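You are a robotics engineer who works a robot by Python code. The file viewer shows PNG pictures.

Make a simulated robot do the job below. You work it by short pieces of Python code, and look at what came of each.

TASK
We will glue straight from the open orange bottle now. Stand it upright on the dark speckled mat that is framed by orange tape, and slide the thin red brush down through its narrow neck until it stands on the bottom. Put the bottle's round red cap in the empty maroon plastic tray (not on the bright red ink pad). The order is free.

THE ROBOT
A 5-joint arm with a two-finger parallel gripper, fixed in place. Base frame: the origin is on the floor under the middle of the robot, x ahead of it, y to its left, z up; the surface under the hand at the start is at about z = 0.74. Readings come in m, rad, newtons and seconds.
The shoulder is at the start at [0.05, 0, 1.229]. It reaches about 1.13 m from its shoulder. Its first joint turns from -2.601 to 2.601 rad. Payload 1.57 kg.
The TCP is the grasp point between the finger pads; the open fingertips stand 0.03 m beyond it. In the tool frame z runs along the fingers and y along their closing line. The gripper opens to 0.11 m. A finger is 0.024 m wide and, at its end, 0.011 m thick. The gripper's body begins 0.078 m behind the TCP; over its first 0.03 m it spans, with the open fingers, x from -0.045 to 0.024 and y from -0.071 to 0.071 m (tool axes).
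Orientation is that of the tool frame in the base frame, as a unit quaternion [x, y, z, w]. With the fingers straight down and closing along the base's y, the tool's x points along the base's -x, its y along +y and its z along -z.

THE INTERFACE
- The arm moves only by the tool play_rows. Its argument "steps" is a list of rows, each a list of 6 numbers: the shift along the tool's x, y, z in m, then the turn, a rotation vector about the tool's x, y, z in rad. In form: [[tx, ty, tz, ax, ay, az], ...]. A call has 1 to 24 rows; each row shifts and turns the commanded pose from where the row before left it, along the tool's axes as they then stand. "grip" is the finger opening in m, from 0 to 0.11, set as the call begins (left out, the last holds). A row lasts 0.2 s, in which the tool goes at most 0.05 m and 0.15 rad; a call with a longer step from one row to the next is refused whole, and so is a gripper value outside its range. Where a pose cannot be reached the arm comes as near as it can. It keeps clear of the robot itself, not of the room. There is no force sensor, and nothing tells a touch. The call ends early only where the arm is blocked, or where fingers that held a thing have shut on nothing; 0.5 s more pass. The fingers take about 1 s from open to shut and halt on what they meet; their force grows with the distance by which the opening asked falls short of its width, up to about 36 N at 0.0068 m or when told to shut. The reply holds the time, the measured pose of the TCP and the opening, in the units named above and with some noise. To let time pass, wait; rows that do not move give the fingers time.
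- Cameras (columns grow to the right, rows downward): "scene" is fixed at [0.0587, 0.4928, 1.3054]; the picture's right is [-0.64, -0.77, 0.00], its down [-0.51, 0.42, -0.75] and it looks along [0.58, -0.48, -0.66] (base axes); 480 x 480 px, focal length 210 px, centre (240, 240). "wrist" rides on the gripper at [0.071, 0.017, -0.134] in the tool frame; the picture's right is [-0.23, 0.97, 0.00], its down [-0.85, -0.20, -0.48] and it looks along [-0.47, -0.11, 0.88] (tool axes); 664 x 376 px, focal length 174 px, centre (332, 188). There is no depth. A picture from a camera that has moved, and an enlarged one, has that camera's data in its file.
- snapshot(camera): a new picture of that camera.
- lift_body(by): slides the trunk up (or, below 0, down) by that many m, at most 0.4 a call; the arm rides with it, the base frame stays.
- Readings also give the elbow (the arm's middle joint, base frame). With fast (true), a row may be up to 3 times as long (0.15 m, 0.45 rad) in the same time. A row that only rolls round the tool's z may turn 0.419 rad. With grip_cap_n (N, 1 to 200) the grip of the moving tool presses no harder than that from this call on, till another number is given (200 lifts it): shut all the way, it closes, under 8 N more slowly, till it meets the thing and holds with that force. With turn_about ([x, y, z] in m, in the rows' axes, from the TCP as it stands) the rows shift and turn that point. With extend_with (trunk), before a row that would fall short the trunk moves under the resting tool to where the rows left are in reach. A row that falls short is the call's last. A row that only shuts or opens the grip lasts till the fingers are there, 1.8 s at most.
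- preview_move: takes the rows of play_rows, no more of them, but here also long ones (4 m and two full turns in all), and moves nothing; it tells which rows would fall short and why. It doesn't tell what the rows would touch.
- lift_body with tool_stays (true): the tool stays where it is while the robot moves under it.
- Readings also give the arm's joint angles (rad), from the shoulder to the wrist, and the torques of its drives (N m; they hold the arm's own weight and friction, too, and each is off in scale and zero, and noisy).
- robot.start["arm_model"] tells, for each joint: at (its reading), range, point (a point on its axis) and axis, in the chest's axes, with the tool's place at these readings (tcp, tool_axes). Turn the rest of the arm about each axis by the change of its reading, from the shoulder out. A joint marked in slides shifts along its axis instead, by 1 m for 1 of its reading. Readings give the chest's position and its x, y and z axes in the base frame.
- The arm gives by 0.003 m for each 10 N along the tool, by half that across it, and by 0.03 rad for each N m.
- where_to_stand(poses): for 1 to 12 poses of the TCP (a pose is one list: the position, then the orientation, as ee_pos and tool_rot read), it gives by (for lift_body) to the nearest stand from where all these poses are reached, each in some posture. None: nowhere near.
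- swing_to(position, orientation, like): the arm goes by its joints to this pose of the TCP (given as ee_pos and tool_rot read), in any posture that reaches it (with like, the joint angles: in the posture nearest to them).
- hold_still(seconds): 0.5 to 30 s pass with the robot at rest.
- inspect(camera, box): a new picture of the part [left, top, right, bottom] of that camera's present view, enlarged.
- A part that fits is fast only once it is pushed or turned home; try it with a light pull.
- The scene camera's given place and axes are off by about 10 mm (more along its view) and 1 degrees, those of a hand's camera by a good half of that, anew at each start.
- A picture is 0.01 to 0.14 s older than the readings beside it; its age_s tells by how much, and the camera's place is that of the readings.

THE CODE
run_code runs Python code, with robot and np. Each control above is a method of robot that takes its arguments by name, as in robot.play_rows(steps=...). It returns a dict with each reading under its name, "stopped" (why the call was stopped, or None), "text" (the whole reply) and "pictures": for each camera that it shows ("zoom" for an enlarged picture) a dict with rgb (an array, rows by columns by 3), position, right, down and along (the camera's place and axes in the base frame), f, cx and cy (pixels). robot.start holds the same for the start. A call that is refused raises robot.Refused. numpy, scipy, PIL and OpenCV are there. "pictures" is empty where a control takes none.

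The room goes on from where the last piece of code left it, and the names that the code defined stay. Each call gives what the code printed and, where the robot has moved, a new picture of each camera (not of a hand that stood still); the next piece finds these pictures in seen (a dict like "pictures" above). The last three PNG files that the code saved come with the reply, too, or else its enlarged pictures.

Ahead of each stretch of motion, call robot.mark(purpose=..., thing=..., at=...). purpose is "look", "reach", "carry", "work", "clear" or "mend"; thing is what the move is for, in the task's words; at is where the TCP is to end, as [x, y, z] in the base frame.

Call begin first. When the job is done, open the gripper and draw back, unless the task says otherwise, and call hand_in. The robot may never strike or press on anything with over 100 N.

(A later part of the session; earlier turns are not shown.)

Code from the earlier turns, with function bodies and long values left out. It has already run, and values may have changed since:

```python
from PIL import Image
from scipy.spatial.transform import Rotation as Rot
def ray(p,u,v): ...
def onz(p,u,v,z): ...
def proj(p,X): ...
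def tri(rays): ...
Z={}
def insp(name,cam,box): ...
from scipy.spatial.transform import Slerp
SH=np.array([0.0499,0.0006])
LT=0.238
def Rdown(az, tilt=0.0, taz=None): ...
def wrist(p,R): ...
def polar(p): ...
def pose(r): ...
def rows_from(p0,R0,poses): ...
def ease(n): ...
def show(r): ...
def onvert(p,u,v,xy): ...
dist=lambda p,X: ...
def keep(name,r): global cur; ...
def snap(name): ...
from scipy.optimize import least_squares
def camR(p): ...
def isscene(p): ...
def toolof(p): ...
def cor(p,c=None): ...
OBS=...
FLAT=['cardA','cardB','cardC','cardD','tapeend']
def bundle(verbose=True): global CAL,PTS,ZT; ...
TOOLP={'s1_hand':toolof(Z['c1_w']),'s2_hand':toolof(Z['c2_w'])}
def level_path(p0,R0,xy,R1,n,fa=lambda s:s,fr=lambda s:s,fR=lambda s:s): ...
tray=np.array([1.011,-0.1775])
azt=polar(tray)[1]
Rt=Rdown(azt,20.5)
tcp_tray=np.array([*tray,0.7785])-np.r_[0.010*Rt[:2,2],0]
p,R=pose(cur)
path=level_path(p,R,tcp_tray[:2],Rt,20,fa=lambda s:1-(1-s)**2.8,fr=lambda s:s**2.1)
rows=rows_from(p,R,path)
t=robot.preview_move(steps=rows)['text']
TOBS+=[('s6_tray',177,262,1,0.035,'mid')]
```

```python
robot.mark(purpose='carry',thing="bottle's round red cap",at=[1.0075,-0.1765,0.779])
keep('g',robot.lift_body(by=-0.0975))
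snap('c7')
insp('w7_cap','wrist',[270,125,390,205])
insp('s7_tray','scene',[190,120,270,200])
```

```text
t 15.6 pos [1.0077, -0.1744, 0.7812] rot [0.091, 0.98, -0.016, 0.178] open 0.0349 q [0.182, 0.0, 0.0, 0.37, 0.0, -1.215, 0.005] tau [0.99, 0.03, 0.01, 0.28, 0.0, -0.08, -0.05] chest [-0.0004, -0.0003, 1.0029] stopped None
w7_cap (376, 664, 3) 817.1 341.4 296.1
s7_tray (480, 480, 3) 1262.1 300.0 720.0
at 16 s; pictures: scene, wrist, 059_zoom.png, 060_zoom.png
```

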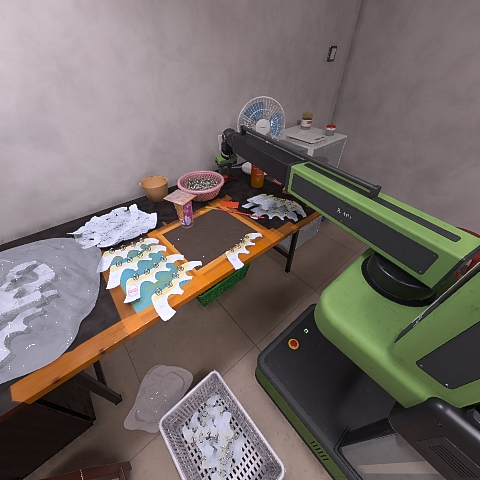

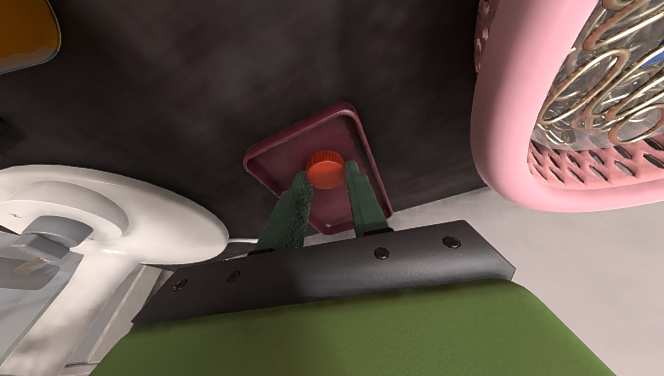

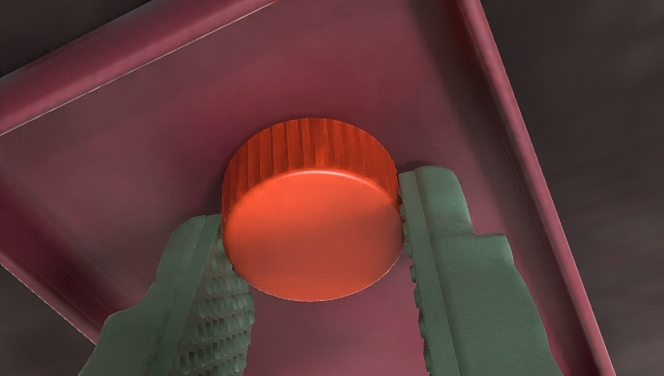

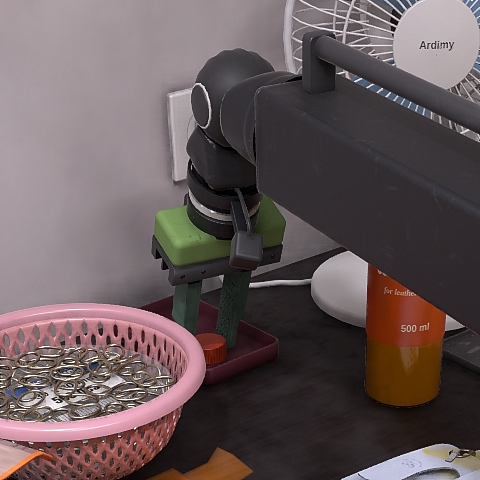

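```python
H_B=0.862+0.248*np.cos(np.radians(45))
robot.mark(purpose='clear',thing="bottle's round red cap",at=[1.0075,-0.1765,H_B-0.223])
keep('h',robot.play_rows(steps=[[0]*6],grip=0.047))
keep('i',robot.lift_body(by=float(H_B-1.0027)))
snap('c8')
insp('w8_cap','wrist',[240,70,420,210])
sil=[('s_tray',45,255),('s_tray',325,245),('s_tray',185,183),('s_tray',280,195),('s_tray',190,320),('c1_w',549,137),('c1_w',565,149),('c1_w',664,122),('c6_w',385,20),('c6_w',388,50),('c6_w',400,85),('c6_w',425,115),('c6_w',470,130),('c7_w',471,140),('c7_w',485,180),('c7_w',520,204),('c7_w',580,211)]
def f(x): return [np.linalg.norm(onz(cor(n),u,v,x[3])[:2]-x[:2])-x[2] for n,u,v in sil]
s=least_squares(f,[0.95,0.015,0.118,0.815]);print(s.x,s.fun); BASK=s.x
```

```text
t 16.1 pos [1.0074, -0.1741, 0.7784] rot [0.091, 0.98, -0.016, 0.178] open 0.0468 q [0.182, 0.0, 0.0, 0.37, 0.0, -1.213, 0.005] tau [-0.15, 0.03, -0.02, -0.17, 0.04, 0.46, 0.0] chest [-0.0004, 0.001, 1.0025] stopped None
t 17.1 pos [1.0061, -0.1752, 0.8133] rot [0.092, 0.98, -0.016, 0.176] open 0.0468 q [0.182, 0.0, 0.0, 0.37, 0.0, -1.215, 0.005] tau [-0.42, 0.03, -0.01, -0.22, -0.07, 0.54, 0.04] chest [-0.0003, 0.0004, 1.0362] stopped None
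w8_cap (376, 664, 3) 466.9 337.4 316.9
[0.9409 0.0222 0.124  0.8245] [-0.0103 -0.0037 -0.0035 -0.0044  0.004   0.0075  0.003   0.0154 -0.0015 -0.0003  0.     -0.0004 -0.0008  0.0022 -0.0001 -0.0032 -0.0039]
at 17 s; pictures: scene, wrist, 066_zoom.png
```

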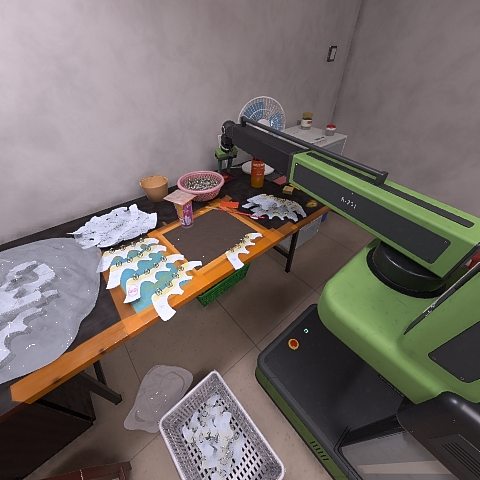

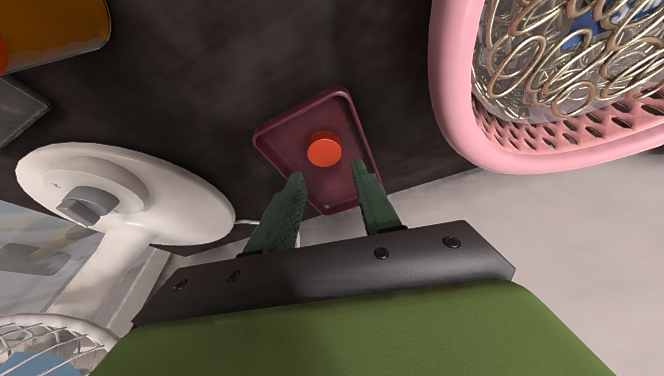

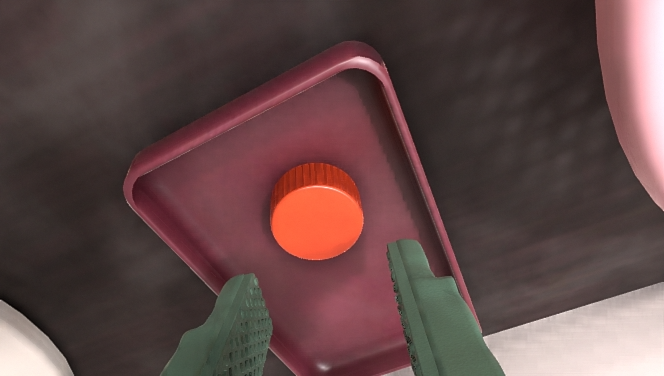

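```python
import itertools
from scipy.interpolate import CubicSpline, PchipInterpolator
def boxpts(x,y,z,n=5): return np.array(list(itertools.product(np.linspace(*x,n),np.linspace(*y,n),np.linspace(*z,n))))
def handpts(op):
    h=op/2
    return np.vstack([boxpts((-0.045,0.024),(-0.073,0.073),(-0.135,-0.078),9),boxpts((-0.04,0.04),(-0.04,0.04),(-0.28,-0.135)),
      boxpts((0.05,0.095),(-0.005,0.04),(-0.165,-0.125))]+[boxpts((-0.012,0.012),(s*h,s*(h+0.02)),(-0.078,0.005),6) for s in(1,-1)]+[boxpts((-0.012,0.012),(s*h,s*(h+0.012)),(0.005,0.03),3) for s in(1,-1)])
def dcyl(P,c,r,z0,z1):
    a=np.linalg.norm(P[:,:2]-c,axis=1)-r; b=np.maximum(P[:,2]-z1,z0-P[:,2])
    return (np.hypot(np.maximum(a,0),np.maximum(b,0))+np.minimum(np.maximum(a,b),0)).min()
def dbottle(P,c): return min(dcyl(P,c,0.036,0.74,0.893),dcyl(P,c,0.029,0.74,0.908),dcyl(P,c,0.02,0.74,0.93),dcyl(P,c,0.016,0.74,0.947))
bot=np.array([0.838,-0.2797]); rb,ab=polar(bot); print(rb,ab)
def clear(path,op,botxy):
    out=[]
    for p,R in path:
        P=p+handpts(op)@R.T
        out.append([dbottle(P,botxy),dcyl(P,BASK[:2],BASK[2],0.74,0.832),P[:,2].min()])
    return np.array(out)
p,R=pose(cur); w=wrist(p,R); r0,a0=polar(w); print(w,r0,a0)
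rg=rb-0.248*np.sin(np.radians(45))
def bez(C,s):
    C=np.array(C,float)
    while len(C)>1: C=C[:-1]*(1-s)+C[1:]*s
    return C[0]
def pol_pose(r,a,tilt,h):
    R=Rdown(a,tilt); return np.array([SH[0]+r*np.cos(np.radians(a)),SH[1]+r*np.sin(np.radians(a)),h])+LT*R[:,2],R
K=np.array([[r0,a0,20.4],[0.84,a0-0.3,36],[0.77,-10,48],[0.69,-9.4,47],[0.62,-9.8,45],[0.575,-13.5,45],[rg-0.095,ab,45]])
Pk=np.array([pol_pose(*k,w[2])[0] for k in K]); d=np.r_[0,np.cumsum(np.linalg.norm(np.diff(Pk,axis=0),axis=1)+0.15*np.abs(np.radians(np.diff(K[:,2]))))]
sp=PchipInterpolator(d/d[-1],K)
path=[pol_pose(*sp(s),w[2]) for s in ease(20)]
print(np.c_[[q[0] for q in path],clear(path,0.105,bot)])
rows=rows_from(p,R,path); print(np.abs(np.array(rows)).max(0))
print(robot.preview_move(steps=rows)['text'])
```

```text
0.8364626112385418 -19.57871925856516
[ 0.9247 -0.16    1.0364] 0.8894330593540082 -10.40462973737114
[[ 1.0072 -0.1757  0.8144  0.07    0.0127  0.7821]
 [ 1.0097 -0.1774  0.8176  0.0689  0.0156  0.7853]
 [ 1.0126 -0.1796  0.8232  0.067   0.0201  0.791 ]
 [ 1.0146 -0.1812  0.8315  0.0641  0.0237  0.7995]
 [ 1.0134 -0.1815  0.8419  0.0591  0.0262  0.8105]
 [ 1.009  -0.1788  0.8556  0.0537  0.0279  0.825 ]
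 [ 0.9992 -0.1712  0.8714  0.0506  0.0308  0.842 ]
 [ 0.975  -0.1614  0.8771  0.0461  0.0201  0.8481]
 [ 0.9421 -0.1504  0.8761  0.0404  0.0151  0.8471]
 [ 0.9076 -0.1415  0.8744  0.0395  0.0132  0.8452]
 [ 0.8726 -0.1365  0.8716  0.0384  0.0102  0.8422]
 [ 0.8391 -0.1339  0.8686  0.0363  0.0069  0.8389]
 [ 0.8106 -0.1383  0.8681  0.0373  0.0223  0.8384]
 [ 0.7827 -0.1594  0.8681  0.0288  0.0517  0.8384]
 [ 0.7685 -0.1813  0.8681  0.0273  0.0754  0.8384]
 [ 0.7592 -0.2016  0.8681  0.0315  0.0962  0.8384]
 [ 0.7517 -0.2195  0.8681  0.0377  0.1146  0.8384]
 [ 0.7462 -0.2335  0.8681  0.0454  0.129   0.8384]
 [ 0.7429 -0.2424  0.8681  0.0513  0.1382  0.8384]
 [ 0.7418 -0.2455  0.8681  0.0534  0.1413  0.8384]]
[0.0261 0.0258 0.0251 0.0243 0.0972 0.0243]
every row is in reach
at 17 s; pictures: scene, wrist
```

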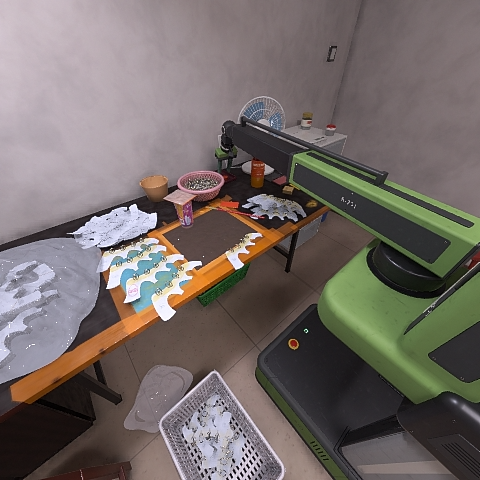

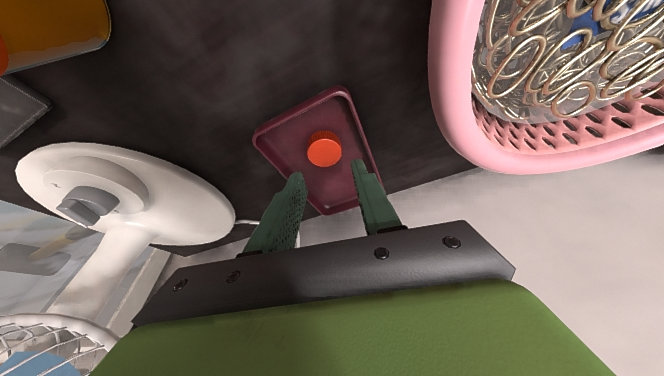

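```python
K=np.array([[r0,a0,20.4],[0.83,a0-0.3,36],[0.755,-10.2,49],[0.68,-9.8,51],[0.605,-10.0,49],[0.565,-13.5,46],[rg-0.095,ab,45]])
Pk=np.array([pol_pose(*k,w[2])[0] for k in K]); d=np.r_[0,np.cumsum(np.linalg.norm(np.diff(Pk,axis=0),axis=1)+0.15*np.abs(np.radians(np.diff(K[:,2]))))]
sp=PchipInterpolator(d/d[-1],K)
path=[pol_pose(*sp(s),w[2]) for s in ease(20)]
C=clear(path,0.10,bot);print(C.min(0),C[:,1])
rows=rows_from(p,R,path)
t=robot.preview_move(steps=rows)['text'];print(t)
gp,gR=pol_pose(rg,ab,45,w[2])
if t.startswith('every') and C[:,0].min()>0.02 and C[:,1].min()>0.013:
    robot.mark(purpose='reach',thing="open orange bottle",at=gp.tolist())
    keep('j',robot.play_rows(steps=rows,grip=0.10)); print(path[-1][0])
    snap('b1')
    insp('wb1','wrist',[240,40,420,250])
    insp('sb1','scene',[225,120,305,200])
```

```text
[0.0333 0.0142 0.7821] [0.0142 0.0162 0.0195 0.0211 0.0231 0.0238 0.0297 0.0239 0.0249 0.0264 0.0242 0.022  0.036  0.0615 0.0804 0.0989 0.1167 0.1311 0.1405 0.1437]
every row is in reach
t 21.6 pos [0.7432, -0.2467, 0.8689] rot [0.158, 0.91, -0.062, 0.377] open 0.1004 q [0.344, 0.0, 0.0, 0.047, 0.012, -0.785, -0.007] tau [0.48, 0.04, 0.0, -0.1, -0.07, 0.97, 0.05] chest [-0.0004, 0.0004, 1.036] stopped None
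[ 0.7418 -0.2455  0.8681]
wb1 (376, 664, 3) 311.3 335.6 265.0
sb1 (480, 480, 3) 1262.1 90.0 720.0
at 22 s; pictures: scene, wrist, 074_zoom.png, 075_zoom.png
```

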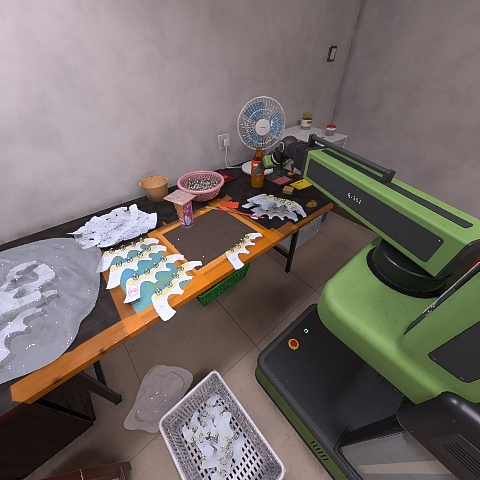

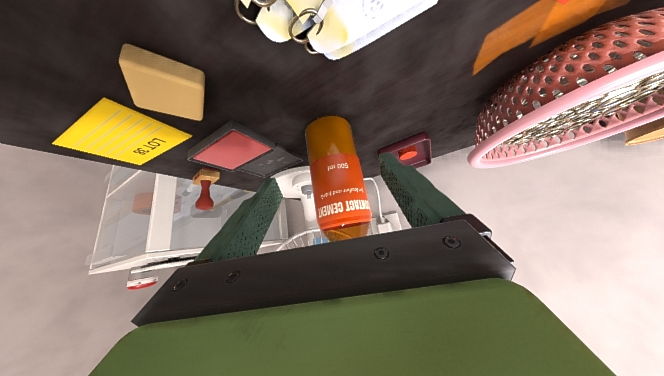

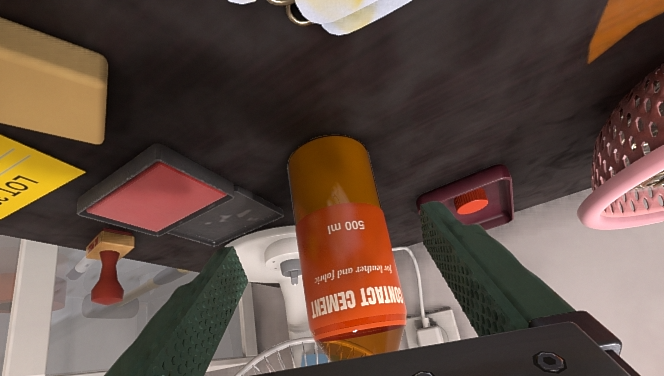

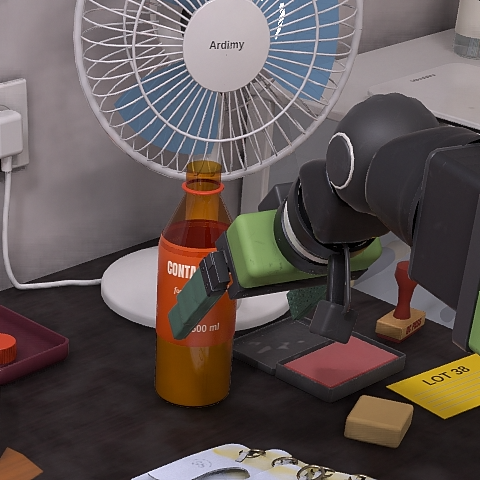

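```python
import cv2
def overlay(name,curves,fn='ov.png',scale=1):
    p=cor(name); im=cv2.resize(Z[name]['rgb'].copy(),None,fx=scale,fy=scale,interpolation=cv2.INTER_CUBIC)
    for c in curves:
        for X in c:
            u=proj(p,X)*scale; cv2.circle(im,(int(round(u[0]-.5)),int(round(u[1]-.5))),1,(0,255,255),-1)
    Image.fromarray(im).save(fn)
def circ(c,r,z,n=36): return [np.array([c[0]+r*np.cos(a),c[1]+r*np.sin(a),z]) for a in np.linspace(0,2*np.pi,n,endpoint=False)]
insp('wb1z','wrist',[270,108,400,243])
insp('wb1c','wrist',[40,80,210,175])
edges=[('wb1',288,165),('wb1',296,230),('wb1',308,318),('wb1',369,155),('wb1',386,222),('wb1',405,305),('w1_bot',140,103),('w1_bot',178,172),('w1_bot',225,250),('w1_bot',247,57),('w1_bot',310,118),('w1_bot',370,185),('s_bot',245.5,295),('s_bot',321,295),('s_bot',249,160),('s_bot',331,160)]
def fcyl(x,edges):
    out=[]
    for n,u,v in edges:
        o,d=ray(cor(n),u,v); d2=d[:2]/np.linalg.norm(d[:2]); q=x[:2]-o[:2]; out.append(abs(q[0]*d2[1]-q[1]*d2[0])-x[2])
    return out
s=least_squares(fcyl,[*bot,0.036],args=(edges,));print(s.x,s.fun)
overlay('wb1z',[circ(s.x,s.x[2],0.74),circ(s.x,s.x[2],0.88)],scale=2)
```

```text
wb1z (376, 664, 3) 484.2 323.6 222.8
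wb1c (376, 664, 3) 679.0 1140.5 424.3
[ 0.8385 -0.2799  0.036 ] [-0.0022 -0.001  -0.0005  0.0011  0.0017  0.001  -0.0018  0.0014  0.0024 -0.0021  0.0004 -0.0003 -0.0015  0.0011 -0.0006  0.0008]
at 22 s; pictures: ov.png
```

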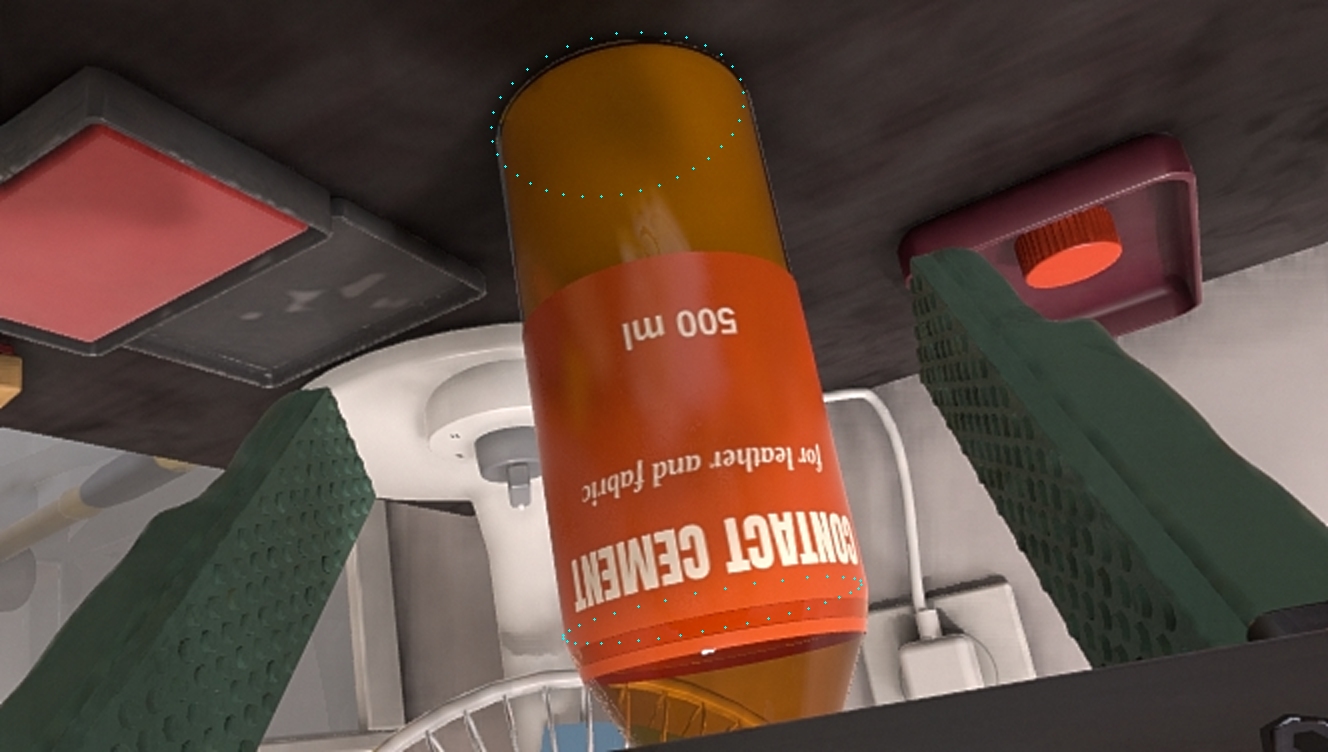

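```python
bot=s.x[:2]+[0.0002,0.0005]; rb,ab=polar(bot); rg=rb-0.248*np.sin(np.radians(45))
AM=robot.start['arm_model']
def fk(q,chest):
    P=np.array(AM['tcp']);R=np.array(AM['tool_axes']).T
    for i in reversed(range(7)):
        ax=np.array(AM['axis'][i]);dq=q[i]-AM['at'][i]
        if np.linalg.norm(ax)<.5: continue
        if AM['slides'][i]: P=P+ax*dq
        else:
            M=Rot.from_rotvec(ax*dq).as_matrix();c=np.array(AM['point'][i]);P=c+M@(P-c);R=M@R
    return P+np.array(chest),R
def now(n=5):
    L=[toolof(robot.snapshot(camera='wrist')['pictures']['wrist']) for _ in range(n)]
    return np.mean([l[0] for l in L],0),Rot.from_matrix([l[1] for l in L]).mean().as_matrix(),np.std([l[0] for l in L],0)
p,R,sd=now();print(p,sd,Rot.from_matrix(R).as_quat())
pf,Rf=fk(cur['joint angles'],[0,0,cur['chest position'][2]]);print(pf,Rot.from_matrix(Rf).as_quat(),Rot.from_matrix(path[-1][1]).as_quat())
w=wrist(p,R)
gp,gR=pol_pose(rg,ab,45,w[2])
path=level_path(p,R,gp[:2],gR,7)
print(clear(path,0.10,bot)[:,0])
rows=rows_from(p,R,path);t=robot.preview_move(steps=rows)['text'];print(t)
if t.startswith('every'):
    robot.mark(purpose='reach',thing="open orange bottle",at=gp.tolist())
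    keep('k',robot.play_rows(steps=rows)); print(path[-1][0])
    snap('b2')
    insp('wb2','wrist',[240,40,420,250])
    insp('sb2','scene',[225,120,305,200])
    overlay('wb2',[circ(bot,0.0355,0.74),circ(bot,0.0355,0.86)],scale=2)
    Image.fromarray(Z['sb2']['rgb']).save('sb2.png')
```

```text
[ 0.7431 -0.2469  0.8687] [0. 0. 0.] [ 0.1587  0.91   -0.0615  0.3781]
[ 0.7431 -0.2461  0.8679] [ 0.1571  0.9104 -0.0614  0.3779] [ 0.1571  0.9104 -0.0651  0.3771]
[0.0466 0.0366 0.0242 0.0153 0.0138 0.0139 0.014 ]
every row is in reach
t 23.4 pos [0.8316, -0.2779, 0.8679] rot [0.156, 0.911, -0.066, 0.376] open 0.1004 q [0.34, 0.0, 0.0, 0.141, -0.002, -0.785, -0.002] tau [-0.21, 0.06, 0.0, -0.29, 0.03, 1.04, -0.01] chest [-0.0004, 0.0004, 1.036] stopped None
[ 0.8321 -0.2771  0.8685]
wb2 (376, 664, 3) 311.3 335.6 265.0
sb2 (480, 480, 3) 1262.1 90.0 720.0
at 23 s; pictures: scene, wrist, ov.png, sb2.png
```

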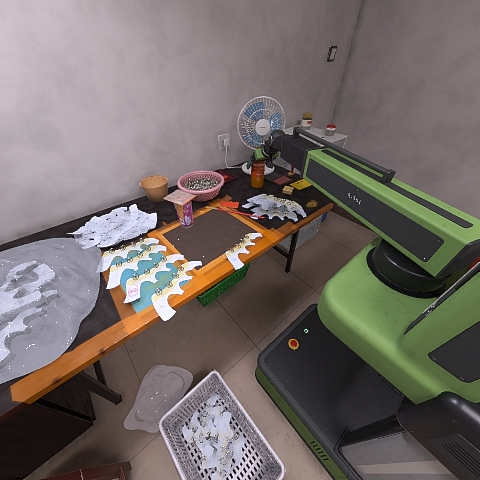

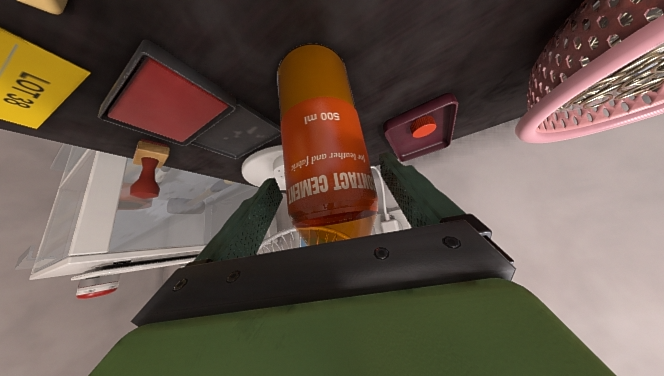

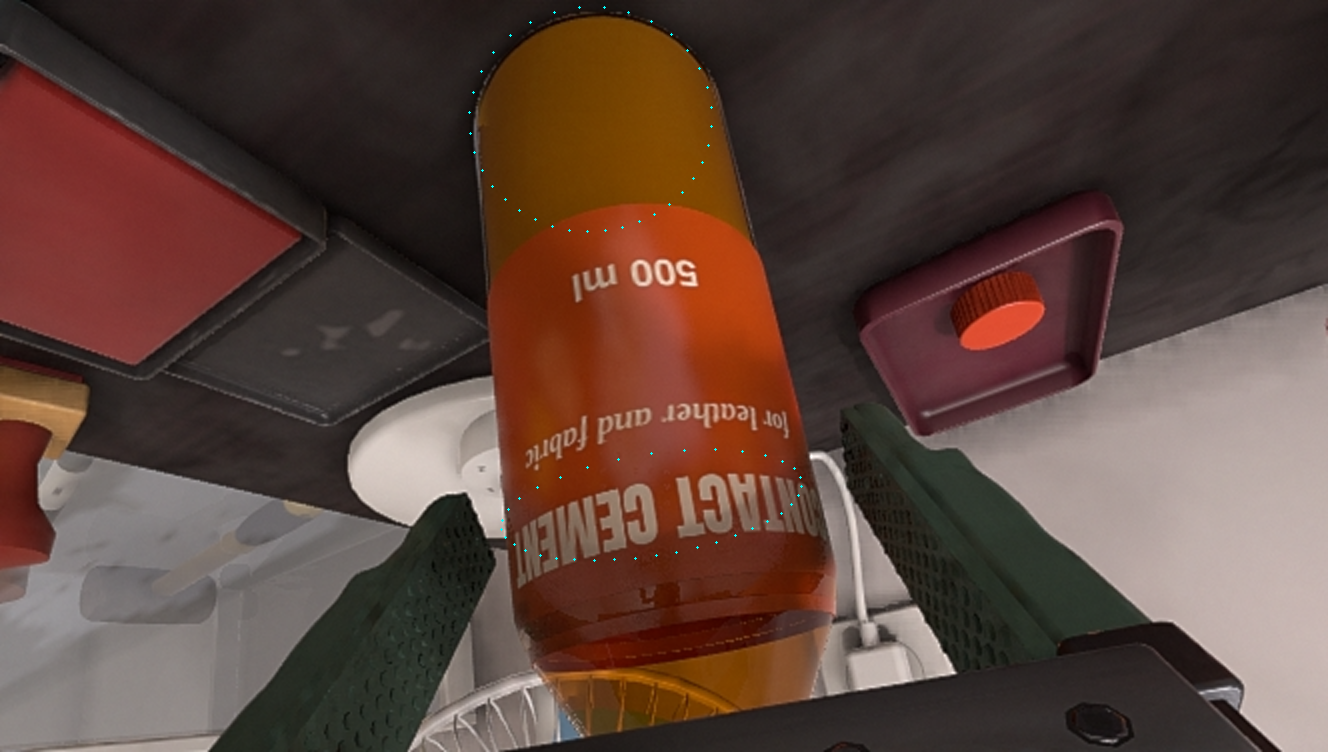

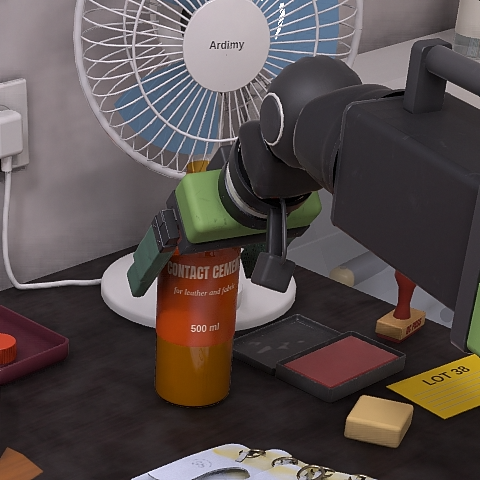

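```python
def fkpose(r): 
    pf,Rf=fk(r['joint angles'],[0,0,r['chest position'][2]]); pm,Rm=pose(r)
    U,_,Vt=np.linalg.svd(Rf)
    return 0.65*pf+0.35*pm,Rot.from_matrix([U@Vt,Rm]).mean().as_matrix()
keep('l',robot.play_rows(steps=[[0]*6],grip=0.0,grip_cap_n=26))
snap('b3'); GB=cur
insp('s_mat','scene',[155,175,270,290])
insp('s_cup','scene',[150,175,230,255])
```

```text
t 25.1 pos [0.8316, -0.2776, 0.8678] rot [0.156, 0.911, -0.066, 0.376] open 0.0702 q [0.34, 0.0, 0.0, 0.141, -0.002, -0.785, -0.002] tau [0.11, 0.02, -0.01, -0.26, -0.05, 0.89, 0.02] chest [-0.0004, 0.0004, 1.036] stopped None
s_mat (480, 480, 3) 878.0 354.8 271.3
s_cup (480, 480, 3) 1262.1 540.0 390.0
at 25 s; pictures: scene, wrist, 094_zoom.png, 095_zoom.png
```

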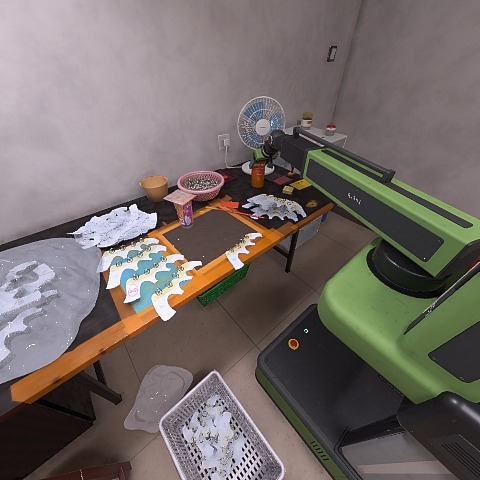

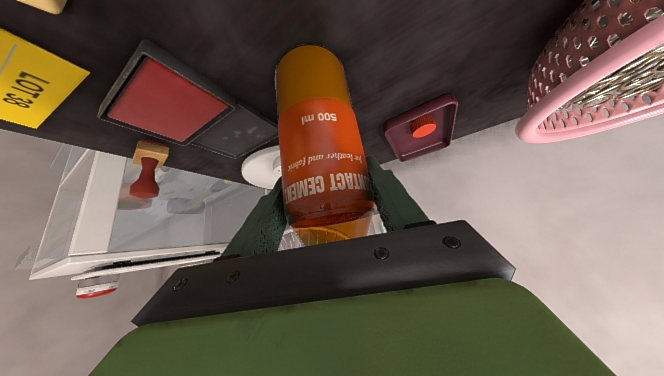

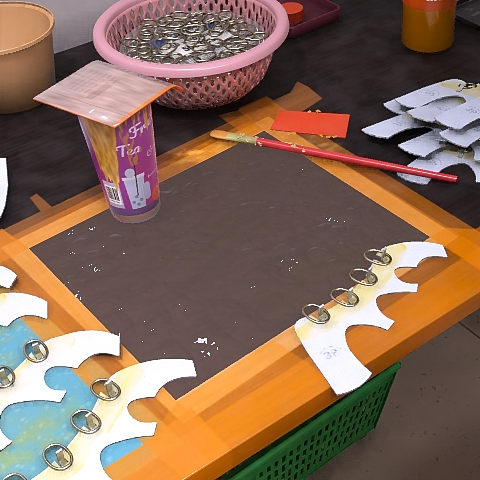

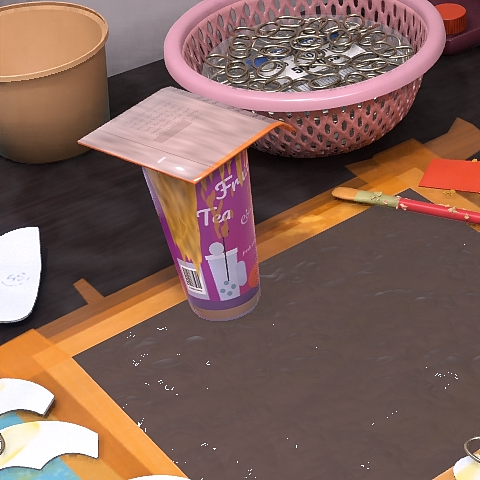

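```python
zt=0.7405
mat=[onz(cor('s_mat'),*uv,zt) for uv in [(29,249),(264,131),(430,237),(176,400)]];print('mat',np.array(mat),np.mean(mat,0))
cup=onz(cor('s_cup'),224,298,zt);print('cup',cup)
top=onvert(cor('s_cup'),187,133,cup[:2]);print('cup top',top)
lid=np.array([onz(cor('s_cup'),*uv,top[2]) for uv in [(78,143),(170,86),(292,126),(195,183)]]);print(lid)
print('rings',[onz(cor('s_mat'),*uv,0.75)[:2] for uv in [(304,305),(367,250)]])
print('pile',[onz(cor('s_brush'),*uv,z_)[:2] for uv,z_ in [((280,188),0.76),((312,150),0.76),((420,114),0.775)]])
p,R=fkpose(GB); BOT_T=R.T@(np.array([*bot,0.74])-p); print('bottle base in tool',BOT_T); BOT_T[1]=0
dest=np.array([0.665,0.125])
Rz=lambda a:Rot.from_euler('z',a,degrees=True).as_matrix()
for az_ in (50,55,60,65,70):
    R1=Rz(az_-ab)@R; p1=np.array([*dest,0.74])-R1@BOT_T; print(az_,p1,polar(wrist(p1,R1)))
```

```text
mat [[0.7795 0.3267 0.7405]
 [0.7997 0.0207 0.7405]
 [0.5308 0.0057 0.7405]
 [0.5155 0.3165 0.7405]] [0.6564 0.1674 0.7405]
cup [0.77   0.211  0.7405]
cup top [0.7702 0.2114 0.8803]
[[0.8057 0.2723 0.8803]
 [0.8348 0.1898 0.8803]
 [0.7323 0.1533 0.8803]
 [0.7127 0.2368 0.8803]]
rings [array([0.528 , 0.1699]), array([0.549 , 0.0751])]
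pile [array([ 0.7021, -0.0486]), array([ 0.728 , -0.1056]), array([ 0.6934, -0.1958])]
bottle base in tool [0.0851 0.0006 0.0956]
50 [0.66   0.1197 0.8678] (np.float64(0.5019018669804266), np.float64(-1.0916363408040877))
55 [0.6605 0.1193 0.8678] (np.float64(0.5142658053304223), np.float64(-2.1090768799454076))
60 [0.661  0.1189 0.8678] (np.float64(0.5274958500283838), np.float64(-2.9556526544839863))
65 [0.6615 0.1186 0.8678] (np.float64(0.5414316672683783), np.float64(-3.634139874311764))
70 [0.6621 0.1183 0.8678] (np.float64(0.5559182346968375), np.float64(-4.1499665409095225))
at 25 s; pictures: none, as the robot has not moved
```

```python
dest=np.array([0.66,0.12]); AZP=63
R1=Rz(AZP-ab)@R; p1=np.array([*dest,0.74])-R1@BOT_T; print(p1,polar(wrist(p1,R1)))
RB0=R.copy()
robot.mark(purpose='carry',thing="open orange bottle",at=(p1+[0,0,0.001]).tolist())
keep('m',robot.lift_body(by=0.075))
snap('b4')
insp('wb4','wrist',[240,40,420,250])
insp('sb4','scene',[215,120,315,220])
```

```text
[0.6563 0.1137 0.8678] (np.float64(0.5311127504043218), np.float64(-3.9529078772646122))
t 26.4 pos [0.832, -0.2785, 0.944] rot [0.156, 0.911, -0.066, 0.376] open 0.0702 q [0.34, 0.0, 0.0, 0.141, 0.0, -0.787, -0.003] tau [0.2, 0.04, -0.01, -0.23, 0.03, 1.44, 0.01] chest [0.0006, 0.0005, 1.1115] stopped None
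wb4 (376, 664, 3) 311.3 335.6 265.0
sb4 (480, 480, 3) 1009.6 120.0 576.0
at 26 s; pictures: scene, wrist, 100_zoom.png, 101_zoom.png
```

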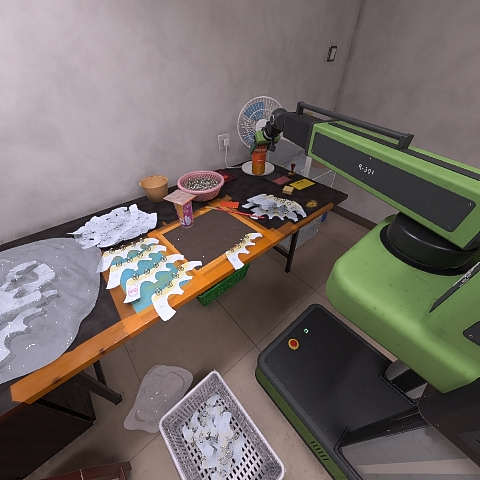

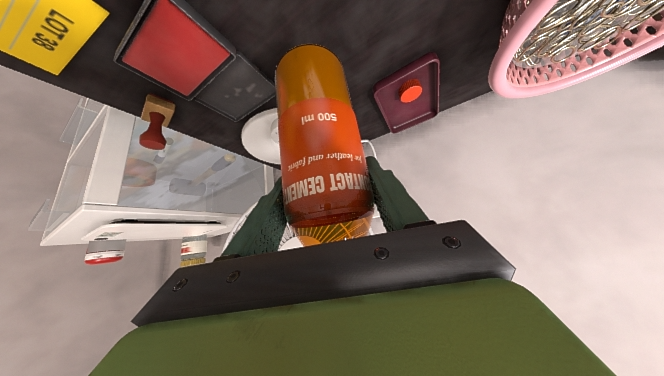

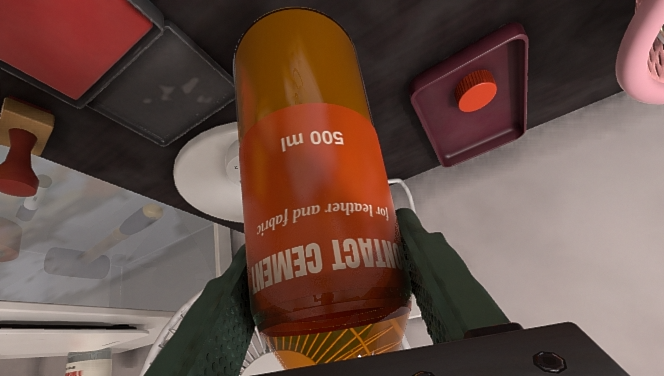

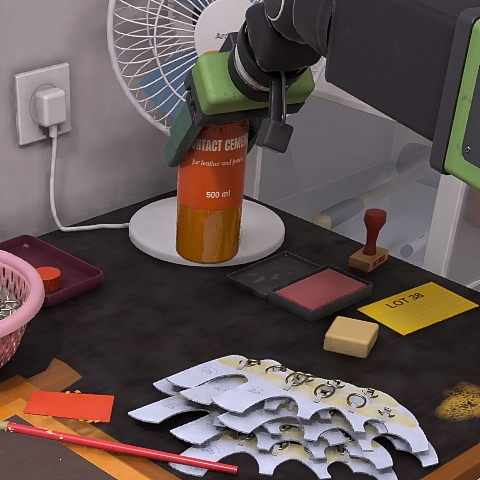

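```python
p,R=fkpose(cur)
R=Rot.from_matrix([R,RB0]).mean().as_matrix(); R1=Rz(AZP-ab)@R
path=level_path(p,R,p1[:2],R1,18,fr=lambda s:1-(1-s)**2)
B=np.array([q[0]+q[1]@BOT_T for q in path])
print(np.c_[B,np.linalg.norm(B[:,:2]-BASK[:2],axis=1)-0.16,np.linalg.norm(B[:,:2]-lid[2,:2],axis=1)-0.036])
rows=rows_from(p,R,path);print(np.linalg.norm(np.array(rows)[:,:3],axis=1).max(),np.linalg.norm(np.array(rows)[:,3:],axis=1).max())
t=robot.preview_move(steps=rows)['text'];print(t)
if t.startswith('every') and (np.linalg.norm(B[:,:2]-BASK[:2],axis=1)-0.16).min()>0.03:
    keep('n',robot.play_rows(steps=rows)); print(path[-1][0],Rot.from_matrix(R1).as_quat())
    snap('b5')
    p,R=fkpose(cur);print('bottle axis',R@RB0.T@[0,0,1],'base',p+R@BOT_T)
    insp('sb5','scene',[165,135,305,275])
```

```text
[[ 0.8377 -0.2762  0.8155  0.1557  0.4062]
 [ 0.8354 -0.2651  0.8155  0.146   0.3949]
 [ 0.8313 -0.247   0.8155  0.1307  0.3764]
 [ 0.8254 -0.2227  0.8155  0.1108  0.3514]
 [ 0.8175 -0.1932  0.8155  0.0883  0.3208]
 [ 0.8074 -0.1597  0.8155  0.0656  0.2858]
 [ 0.7951 -0.1236  0.8155  0.0462  0.2479]
 [ 0.7809 -0.0865  0.8155  0.0335  0.2086]
 [ 0.765  -0.0498  0.8155  0.0301  0.1697]
 [ 0.7481 -0.015   0.8155  0.0364  0.1331]
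 [ 0.7308  0.0167  0.8155  0.0502  0.1006]
 [ 0.7141  0.0447  0.8155  0.0679  0.0741]
 [ 0.6987  0.0682  0.8155  0.0866  0.0554]
 [ 0.6853  0.0873  0.8155  0.1038  0.045 ]
 [ 0.6744  0.1018  0.8155  0.1181  0.0415]
 [ 0.6664  0.112   0.8155  0.1288  0.0418]
 [ 0.6616  0.118   0.8155  0.1353  0.0431]
 [ 0.6599  0.12    0.8155  0.1375  0.0437]]
0.039047755642457944 0.1250855015987929
every row is in reach
t 30.6 pos [0.6547, 0.1137, 0.9418] rot [-0.487, 0.786, 0.198, 0.325] open 0.0702 q [0.068, 0.0, 0.0, 0.01, 0.74, -1.295, -1.285] tau [-0.01, 0.05, 0.01, 0.32, 1.3, 0.33, -0.03] chest [0.0006, 0.0006, 1.1112] stopped None
[0.6563 0.1137 0.9434] [-0.4841  0.7872  0.1988  0.3263]
bottle axis [0.0011 0.0038 1.    ] base [0.6577 0.1195 0.8142]
sb5 (480, 480, 3) 721.2 257.1 360.0
at 31 s; pictures: scene, wrist, 107_zoom.png
```

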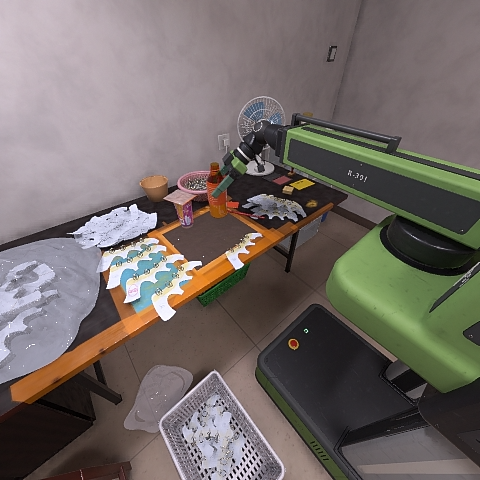

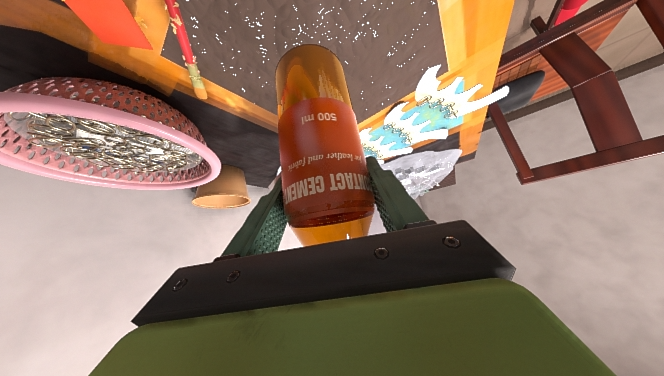

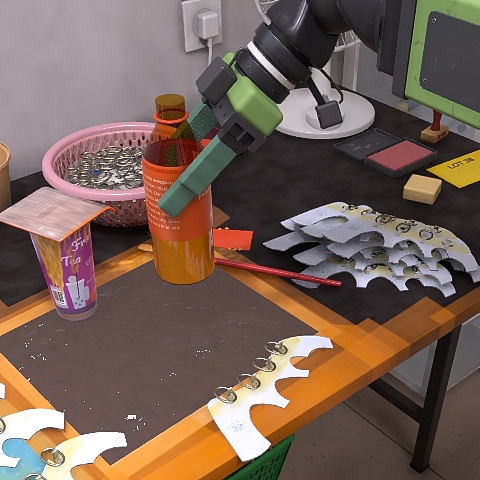

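```python
insp('wb5','wrist',[100,0,300,110])
keep('o',robot.lift_body(by=-0.0735))
snap('b6')
p,R=fkpose(cur);print('bottle axis',R@RB0.T@[0,0,1],'base',p+R@BOT_T)
insp('wb6','wrist',[240,40,420,250])
insp('sb6','scene',[180,165,260,245])
```

```text
wb5 (376, 664, 3) 577.2 770.2 624.2
t 31.9 pos [0.6554, 0.1136, 0.8679] rot [-0.486, 0.786, 0.198, 0.326] open 0.0702 q [0.07, 0.0, 0.0, 0.01, 0.742, -1.293, -1.285] tau [0.4, 0.03, 0.0, 0.24, 1.25, 0.42, -0.01] chest [0.0006, -0.0002, 1.0386] stopped None
bottle axis [-0.0003  0.002   1.    ] base [0.6586 0.1191 0.7414]
wb6 (376, 664, 3) 311.3 335.6 265.0
sb6 (480, 480, 3) 1262.1 360.0 450.0
at 32 s; pictures: scene, wrist, 109_zoom.png, 113_zoom.png, 114_zoom.png
```

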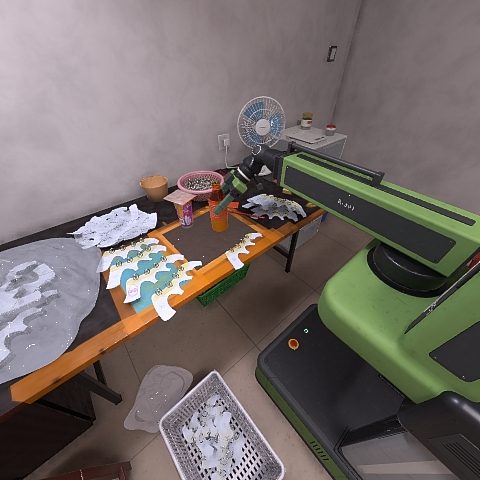

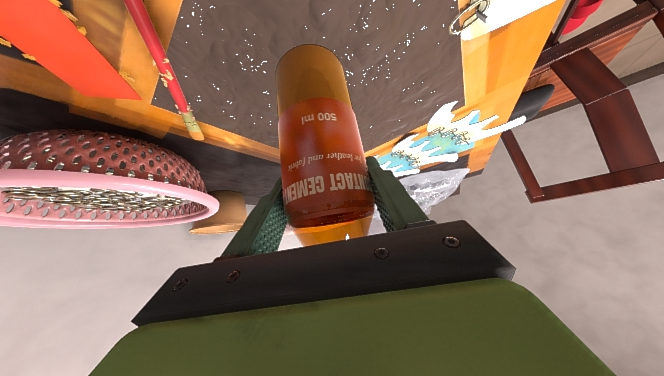

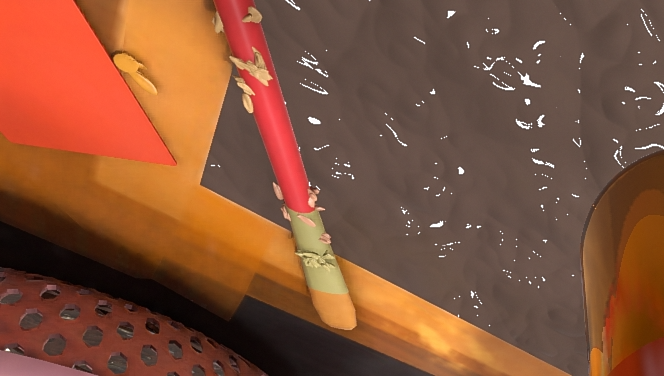

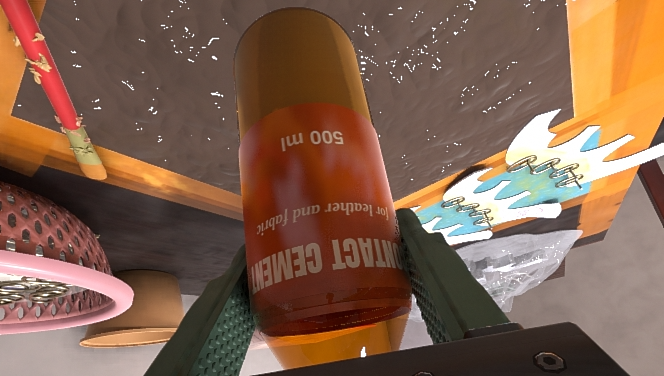

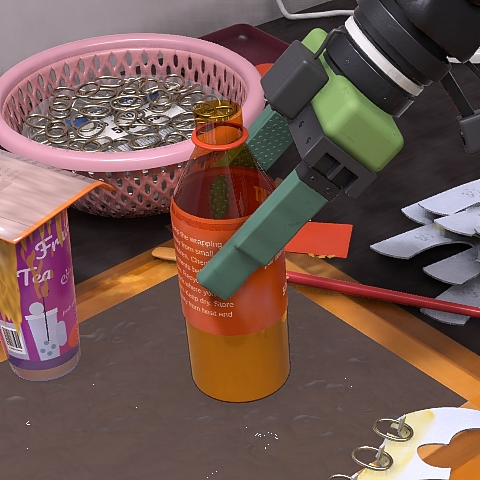

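```python
keep('p',robot.lift_body(by=-0.002))
snap('b7'); PB=cur
p,R=fkpose(cur);print('bottle axis',R@RB0.T@[0,0,1],'base',p+R@BOT_T)
OBS['brushtip']+= [('wb5',346,330),('wb6',98,180)]
OBS['ferr']+= [('wb5',302,208)]
OBS['matFR']=[('s_mat',264,131),('wb5',200,185)]
OBS['cardA'].append(('b1_w',192,135.5));OBS['cardB'].append(('b1_w',104,97));OBS['cardC'].append(('b1_w',52,144));OBS['cardD'].append(('b1_w',138,165))
FLAT.append('matFR')
TOOLP['sb6']=toolof(Z['b6_w']); TOBS+=[('sb6',206,297,1,0.0702,'mid')]
bundle()
```

```text
t 32.6 pos [0.6547, 0.1132, 0.8672] rot [-0.486, 0.786, 0.198, 0.326] open 0.0702 q [0.07, 0.0, 0.0, 0.01, 0.742, -1.293, -1.286] tau [0.2, 0.04, 0.0, 0.06, 0.44, 0.18, 0.03] chest [-0.0004, 0.001, 1.0364] stopped None
bottle axis [-0.0006  0.0022  1.    ] base [0.6584 0.1189 0.7397]
 res captop w2_cap 0.0015
 res captop w3_cap 0.0012
 res cardA w1_cap 0.0017
 res cardD w1_cap 0.002
 res cardD b1_w 0.0017
 res ferr w_brush 0.0023
 res tapeend w_cap 0.0015
 res tapeend w1_cap 0.0014
 res trayFL w1_bot 0.0033
 tool w2_cap 0.001
 tool w2_cap 0.0013
 tool w_cap 0.0006
 tool w_cap 0.0012
 tool s2_hand 0.0015
 tool s2_hand 0.0009
 tool s1_hand 0.0018
 tool s1_hand 0.0024
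 tool s6_tray 0.0029
 tool sb6 0.0094
cal [ 0.0035 -0.0024  0.0088  0.0074 -0.001  -0.0007  0.0017 -0.0002 -0.0187 -0.0134 -0.0009  0.0107] zt 0.741149750148555 fx 0.011268403986343647 cost 68.62896312589969
captop [ 0.5496 -0.3511  0.7538]
cardA [ 0.7188 -0.4217  0.7411]
cardB [ 0.6431 -0.4136  0.7411]
cardC [ 0.6295 -0.5405  0.7413]
cardD [ 0.7045 -0.5476  0.7416]
brushend [ 0.5758 -0.0791  0.7469]
brushtip [0.8325 0.0762 0.7437]
ferr [0.782  0.0449 0.746 ]
tapeend [ 0.4589 -0.4355  0.7406]
ring0 [ 0.8325 -0.275   0.9313]
mouth0 [ 0.8331 -0.2755  0.948 ]
trayFR [ 1.1208 -0.2281  0.7538]
trayFL [ 1.1207 -0.1308  0.7554]
trayNR [ 0.9651 -0.2288  0.76  ]
matFR [0.8003 0.0211 0.7412]
at 33 s; pictures: scene, wrist
```

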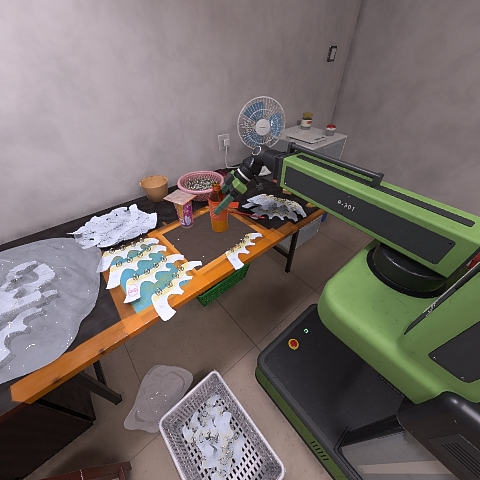

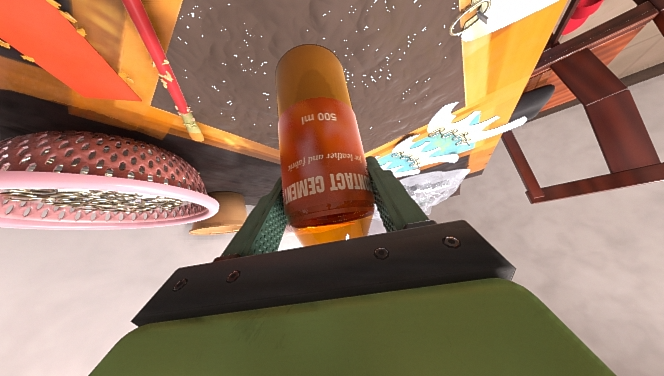

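```python
TOBS=[t for t in TOBS if t[0]!='sb6']
p,R=fkpose(cur); botm=(p+R@BOT_T)[:2]; w=wrist(p,R); print(botm,w)
R2=Rdown(50,20); w2=np.array([0.585,-0.048,w[2]]); p2=w2+LT*R2[:,2]
path=level_path(p,R,p2[:2],R2,8)
C=clear(path,0.10,botm);print(C[:,0],C[:,2],clear(path[-1:],0.035,botm))
rows=rows_from(p,R,path);print(np.linalg.norm(np.array(rows)[:,:3],axis=1).max(),np.linalg.norm(np.array(rows)[:,3:],axis=1).max())
t=robot.preview_move(steps=rows)['text'];print(t)
if t.startswith('every') and C[:,0].min()>0.009:
    robot.mark(purpose='clear',thing="open orange bottle",at=p2.tolist())
    keep('q',robot.play_rows(steps=[[0]*6],grip=0.10))
    snap('b8'); insp('wb8','wrist',[240,40,420,250])
    keep('r',robot.play_rows(steps=rows))
    snap('r1')
    insp('sr1','scene',[180,165,260,245])
    insp('wr1','wrist',[150,0,370,125])
```

```text
[0.6584 0.1189] [ 0.5787 -0.0368  1.0363]
[ 0.0129  0.0083  0.0012 -0.0002  0.0089  0.0221  0.0323  0.0361] [0.8347 0.8267 0.8151 0.8031 0.7928 0.7856 0.7816 0.7803] [[0.0393 0.1364 0.7803]]
0.02204703198498497 0.09413340562599196
every row is in reach
at 33 s; pictures: scene, wrist
```

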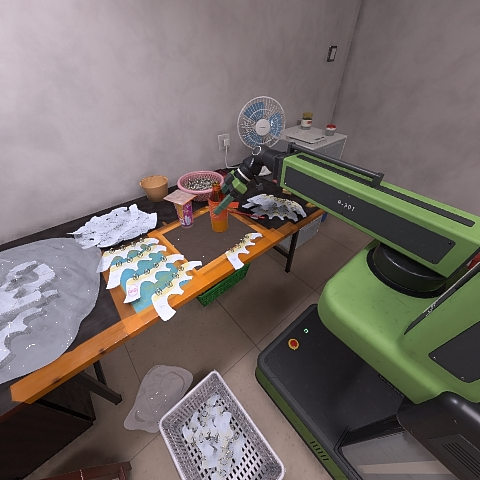

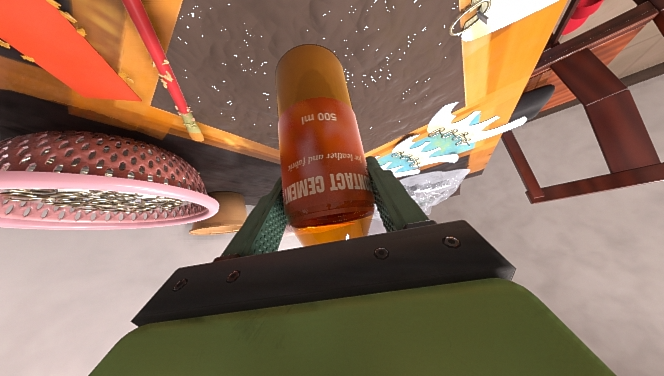

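```python
path=[]
for s_ in ease(8):
    k=max(0,(s_-0.45)/0.55)**2
    Rk=Rdown(63.3-8*k,45-25*s_); wk=w+np.array([0.005,-0.004,0])*k
    path.append((wk+LT*Rk[:,2],Rk))
C=clear(path,0.104,botm);print(C[:,0],C[:,2],clear(path[-1:],0.035,botm))
rows=rows_from(p,R,path);print(np.array(rows))
t=robot.preview_move(steps=rows)['text'];print(t)
if t.startswith('every') and C[:,0].min()>0.011:
    robot.mark(purpose='clear',thing="open orange bottle",at=path[-1][0].tolist())
    keep('q',robot.play_rows(steps=[[0]*6],grip=0.104))
    snap('b8'); insp('wb8','wrist',[240,40,420,250])
    keep('r',robot.play_rows(steps=rows))
    snap('r1')
    insp('sr1','scene',[195,170,275,250])
    insp('wr1','wrist',[150,0,370,125])
```

```text
[0.0147 0.0147 0.0148 0.019  0.0259 0.0314 0.0364 0.0384] [0.8353 0.8271 0.8158 0.8038 0.7934 0.786  0.7817 0.7803] [[0.0349 0.1379 0.7803]]
[[ 0.0033  0.0007 -0.     -0.003   0.014   0.0039]
 [ 0.0113 -0.     -0.0003  0.      0.0473 -0.    ]
 [ 0.0168  0.     -0.0006 -0.      0.0708 -0.    ]
 [ 0.0199 -0.0002 -0.0008  0.0007  0.0835  0.0009]
 [ 0.0201 -0.004  -0.001   0.0129  0.0835  0.0223]
 [ 0.0173 -0.0068 -0.0008  0.0209  0.0708  0.0435]
 [ 0.0116 -0.006  -0.0004  0.0174  0.0473  0.0424]
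 [ 0.004  -0.0024 -0.0001  0.0065  0.0166  0.0175]]
every row is in reach
t 33.4 pos [0.6549, 0.1121, 0.8683] rot [-0.486, 0.787, 0.198, 0.326] open 0.1044 q [0.07, 0.0, 0.0, 0.01, 0.74, -1.293, -1.285] tau [-0.29, 0.03, -0.02, 0.45, 0.83, 0.24, 0.02] chest [-0.0002, 0.001, 1.0363] stopped None
wb8 (376, 664, 3) 311.3 335.6 265.0
t 35.4 pos [0.6301, 0.026, 0.8133] rot [-0.455, 0.874, 0.079, 0.152] open 0.1044 q [0.073, 0.0, 0.0, 0.016, 0.3, -1.4, -1.063] tau [-0.41, 0.04, 0.01, -0.25, 0.32, 0.18, 0.04] chest [-0.0004, -0.0005, 1.0371] stopped None
sr1 (480, 480, 3) 1262.1 270.0 420.0
wr1 (376, 664, 3) 522.9 548.6 565.5
at 35 s; pictures: scene, wrist, 126_zoom.png, 130_zoom.png, 131_zoom.png
```

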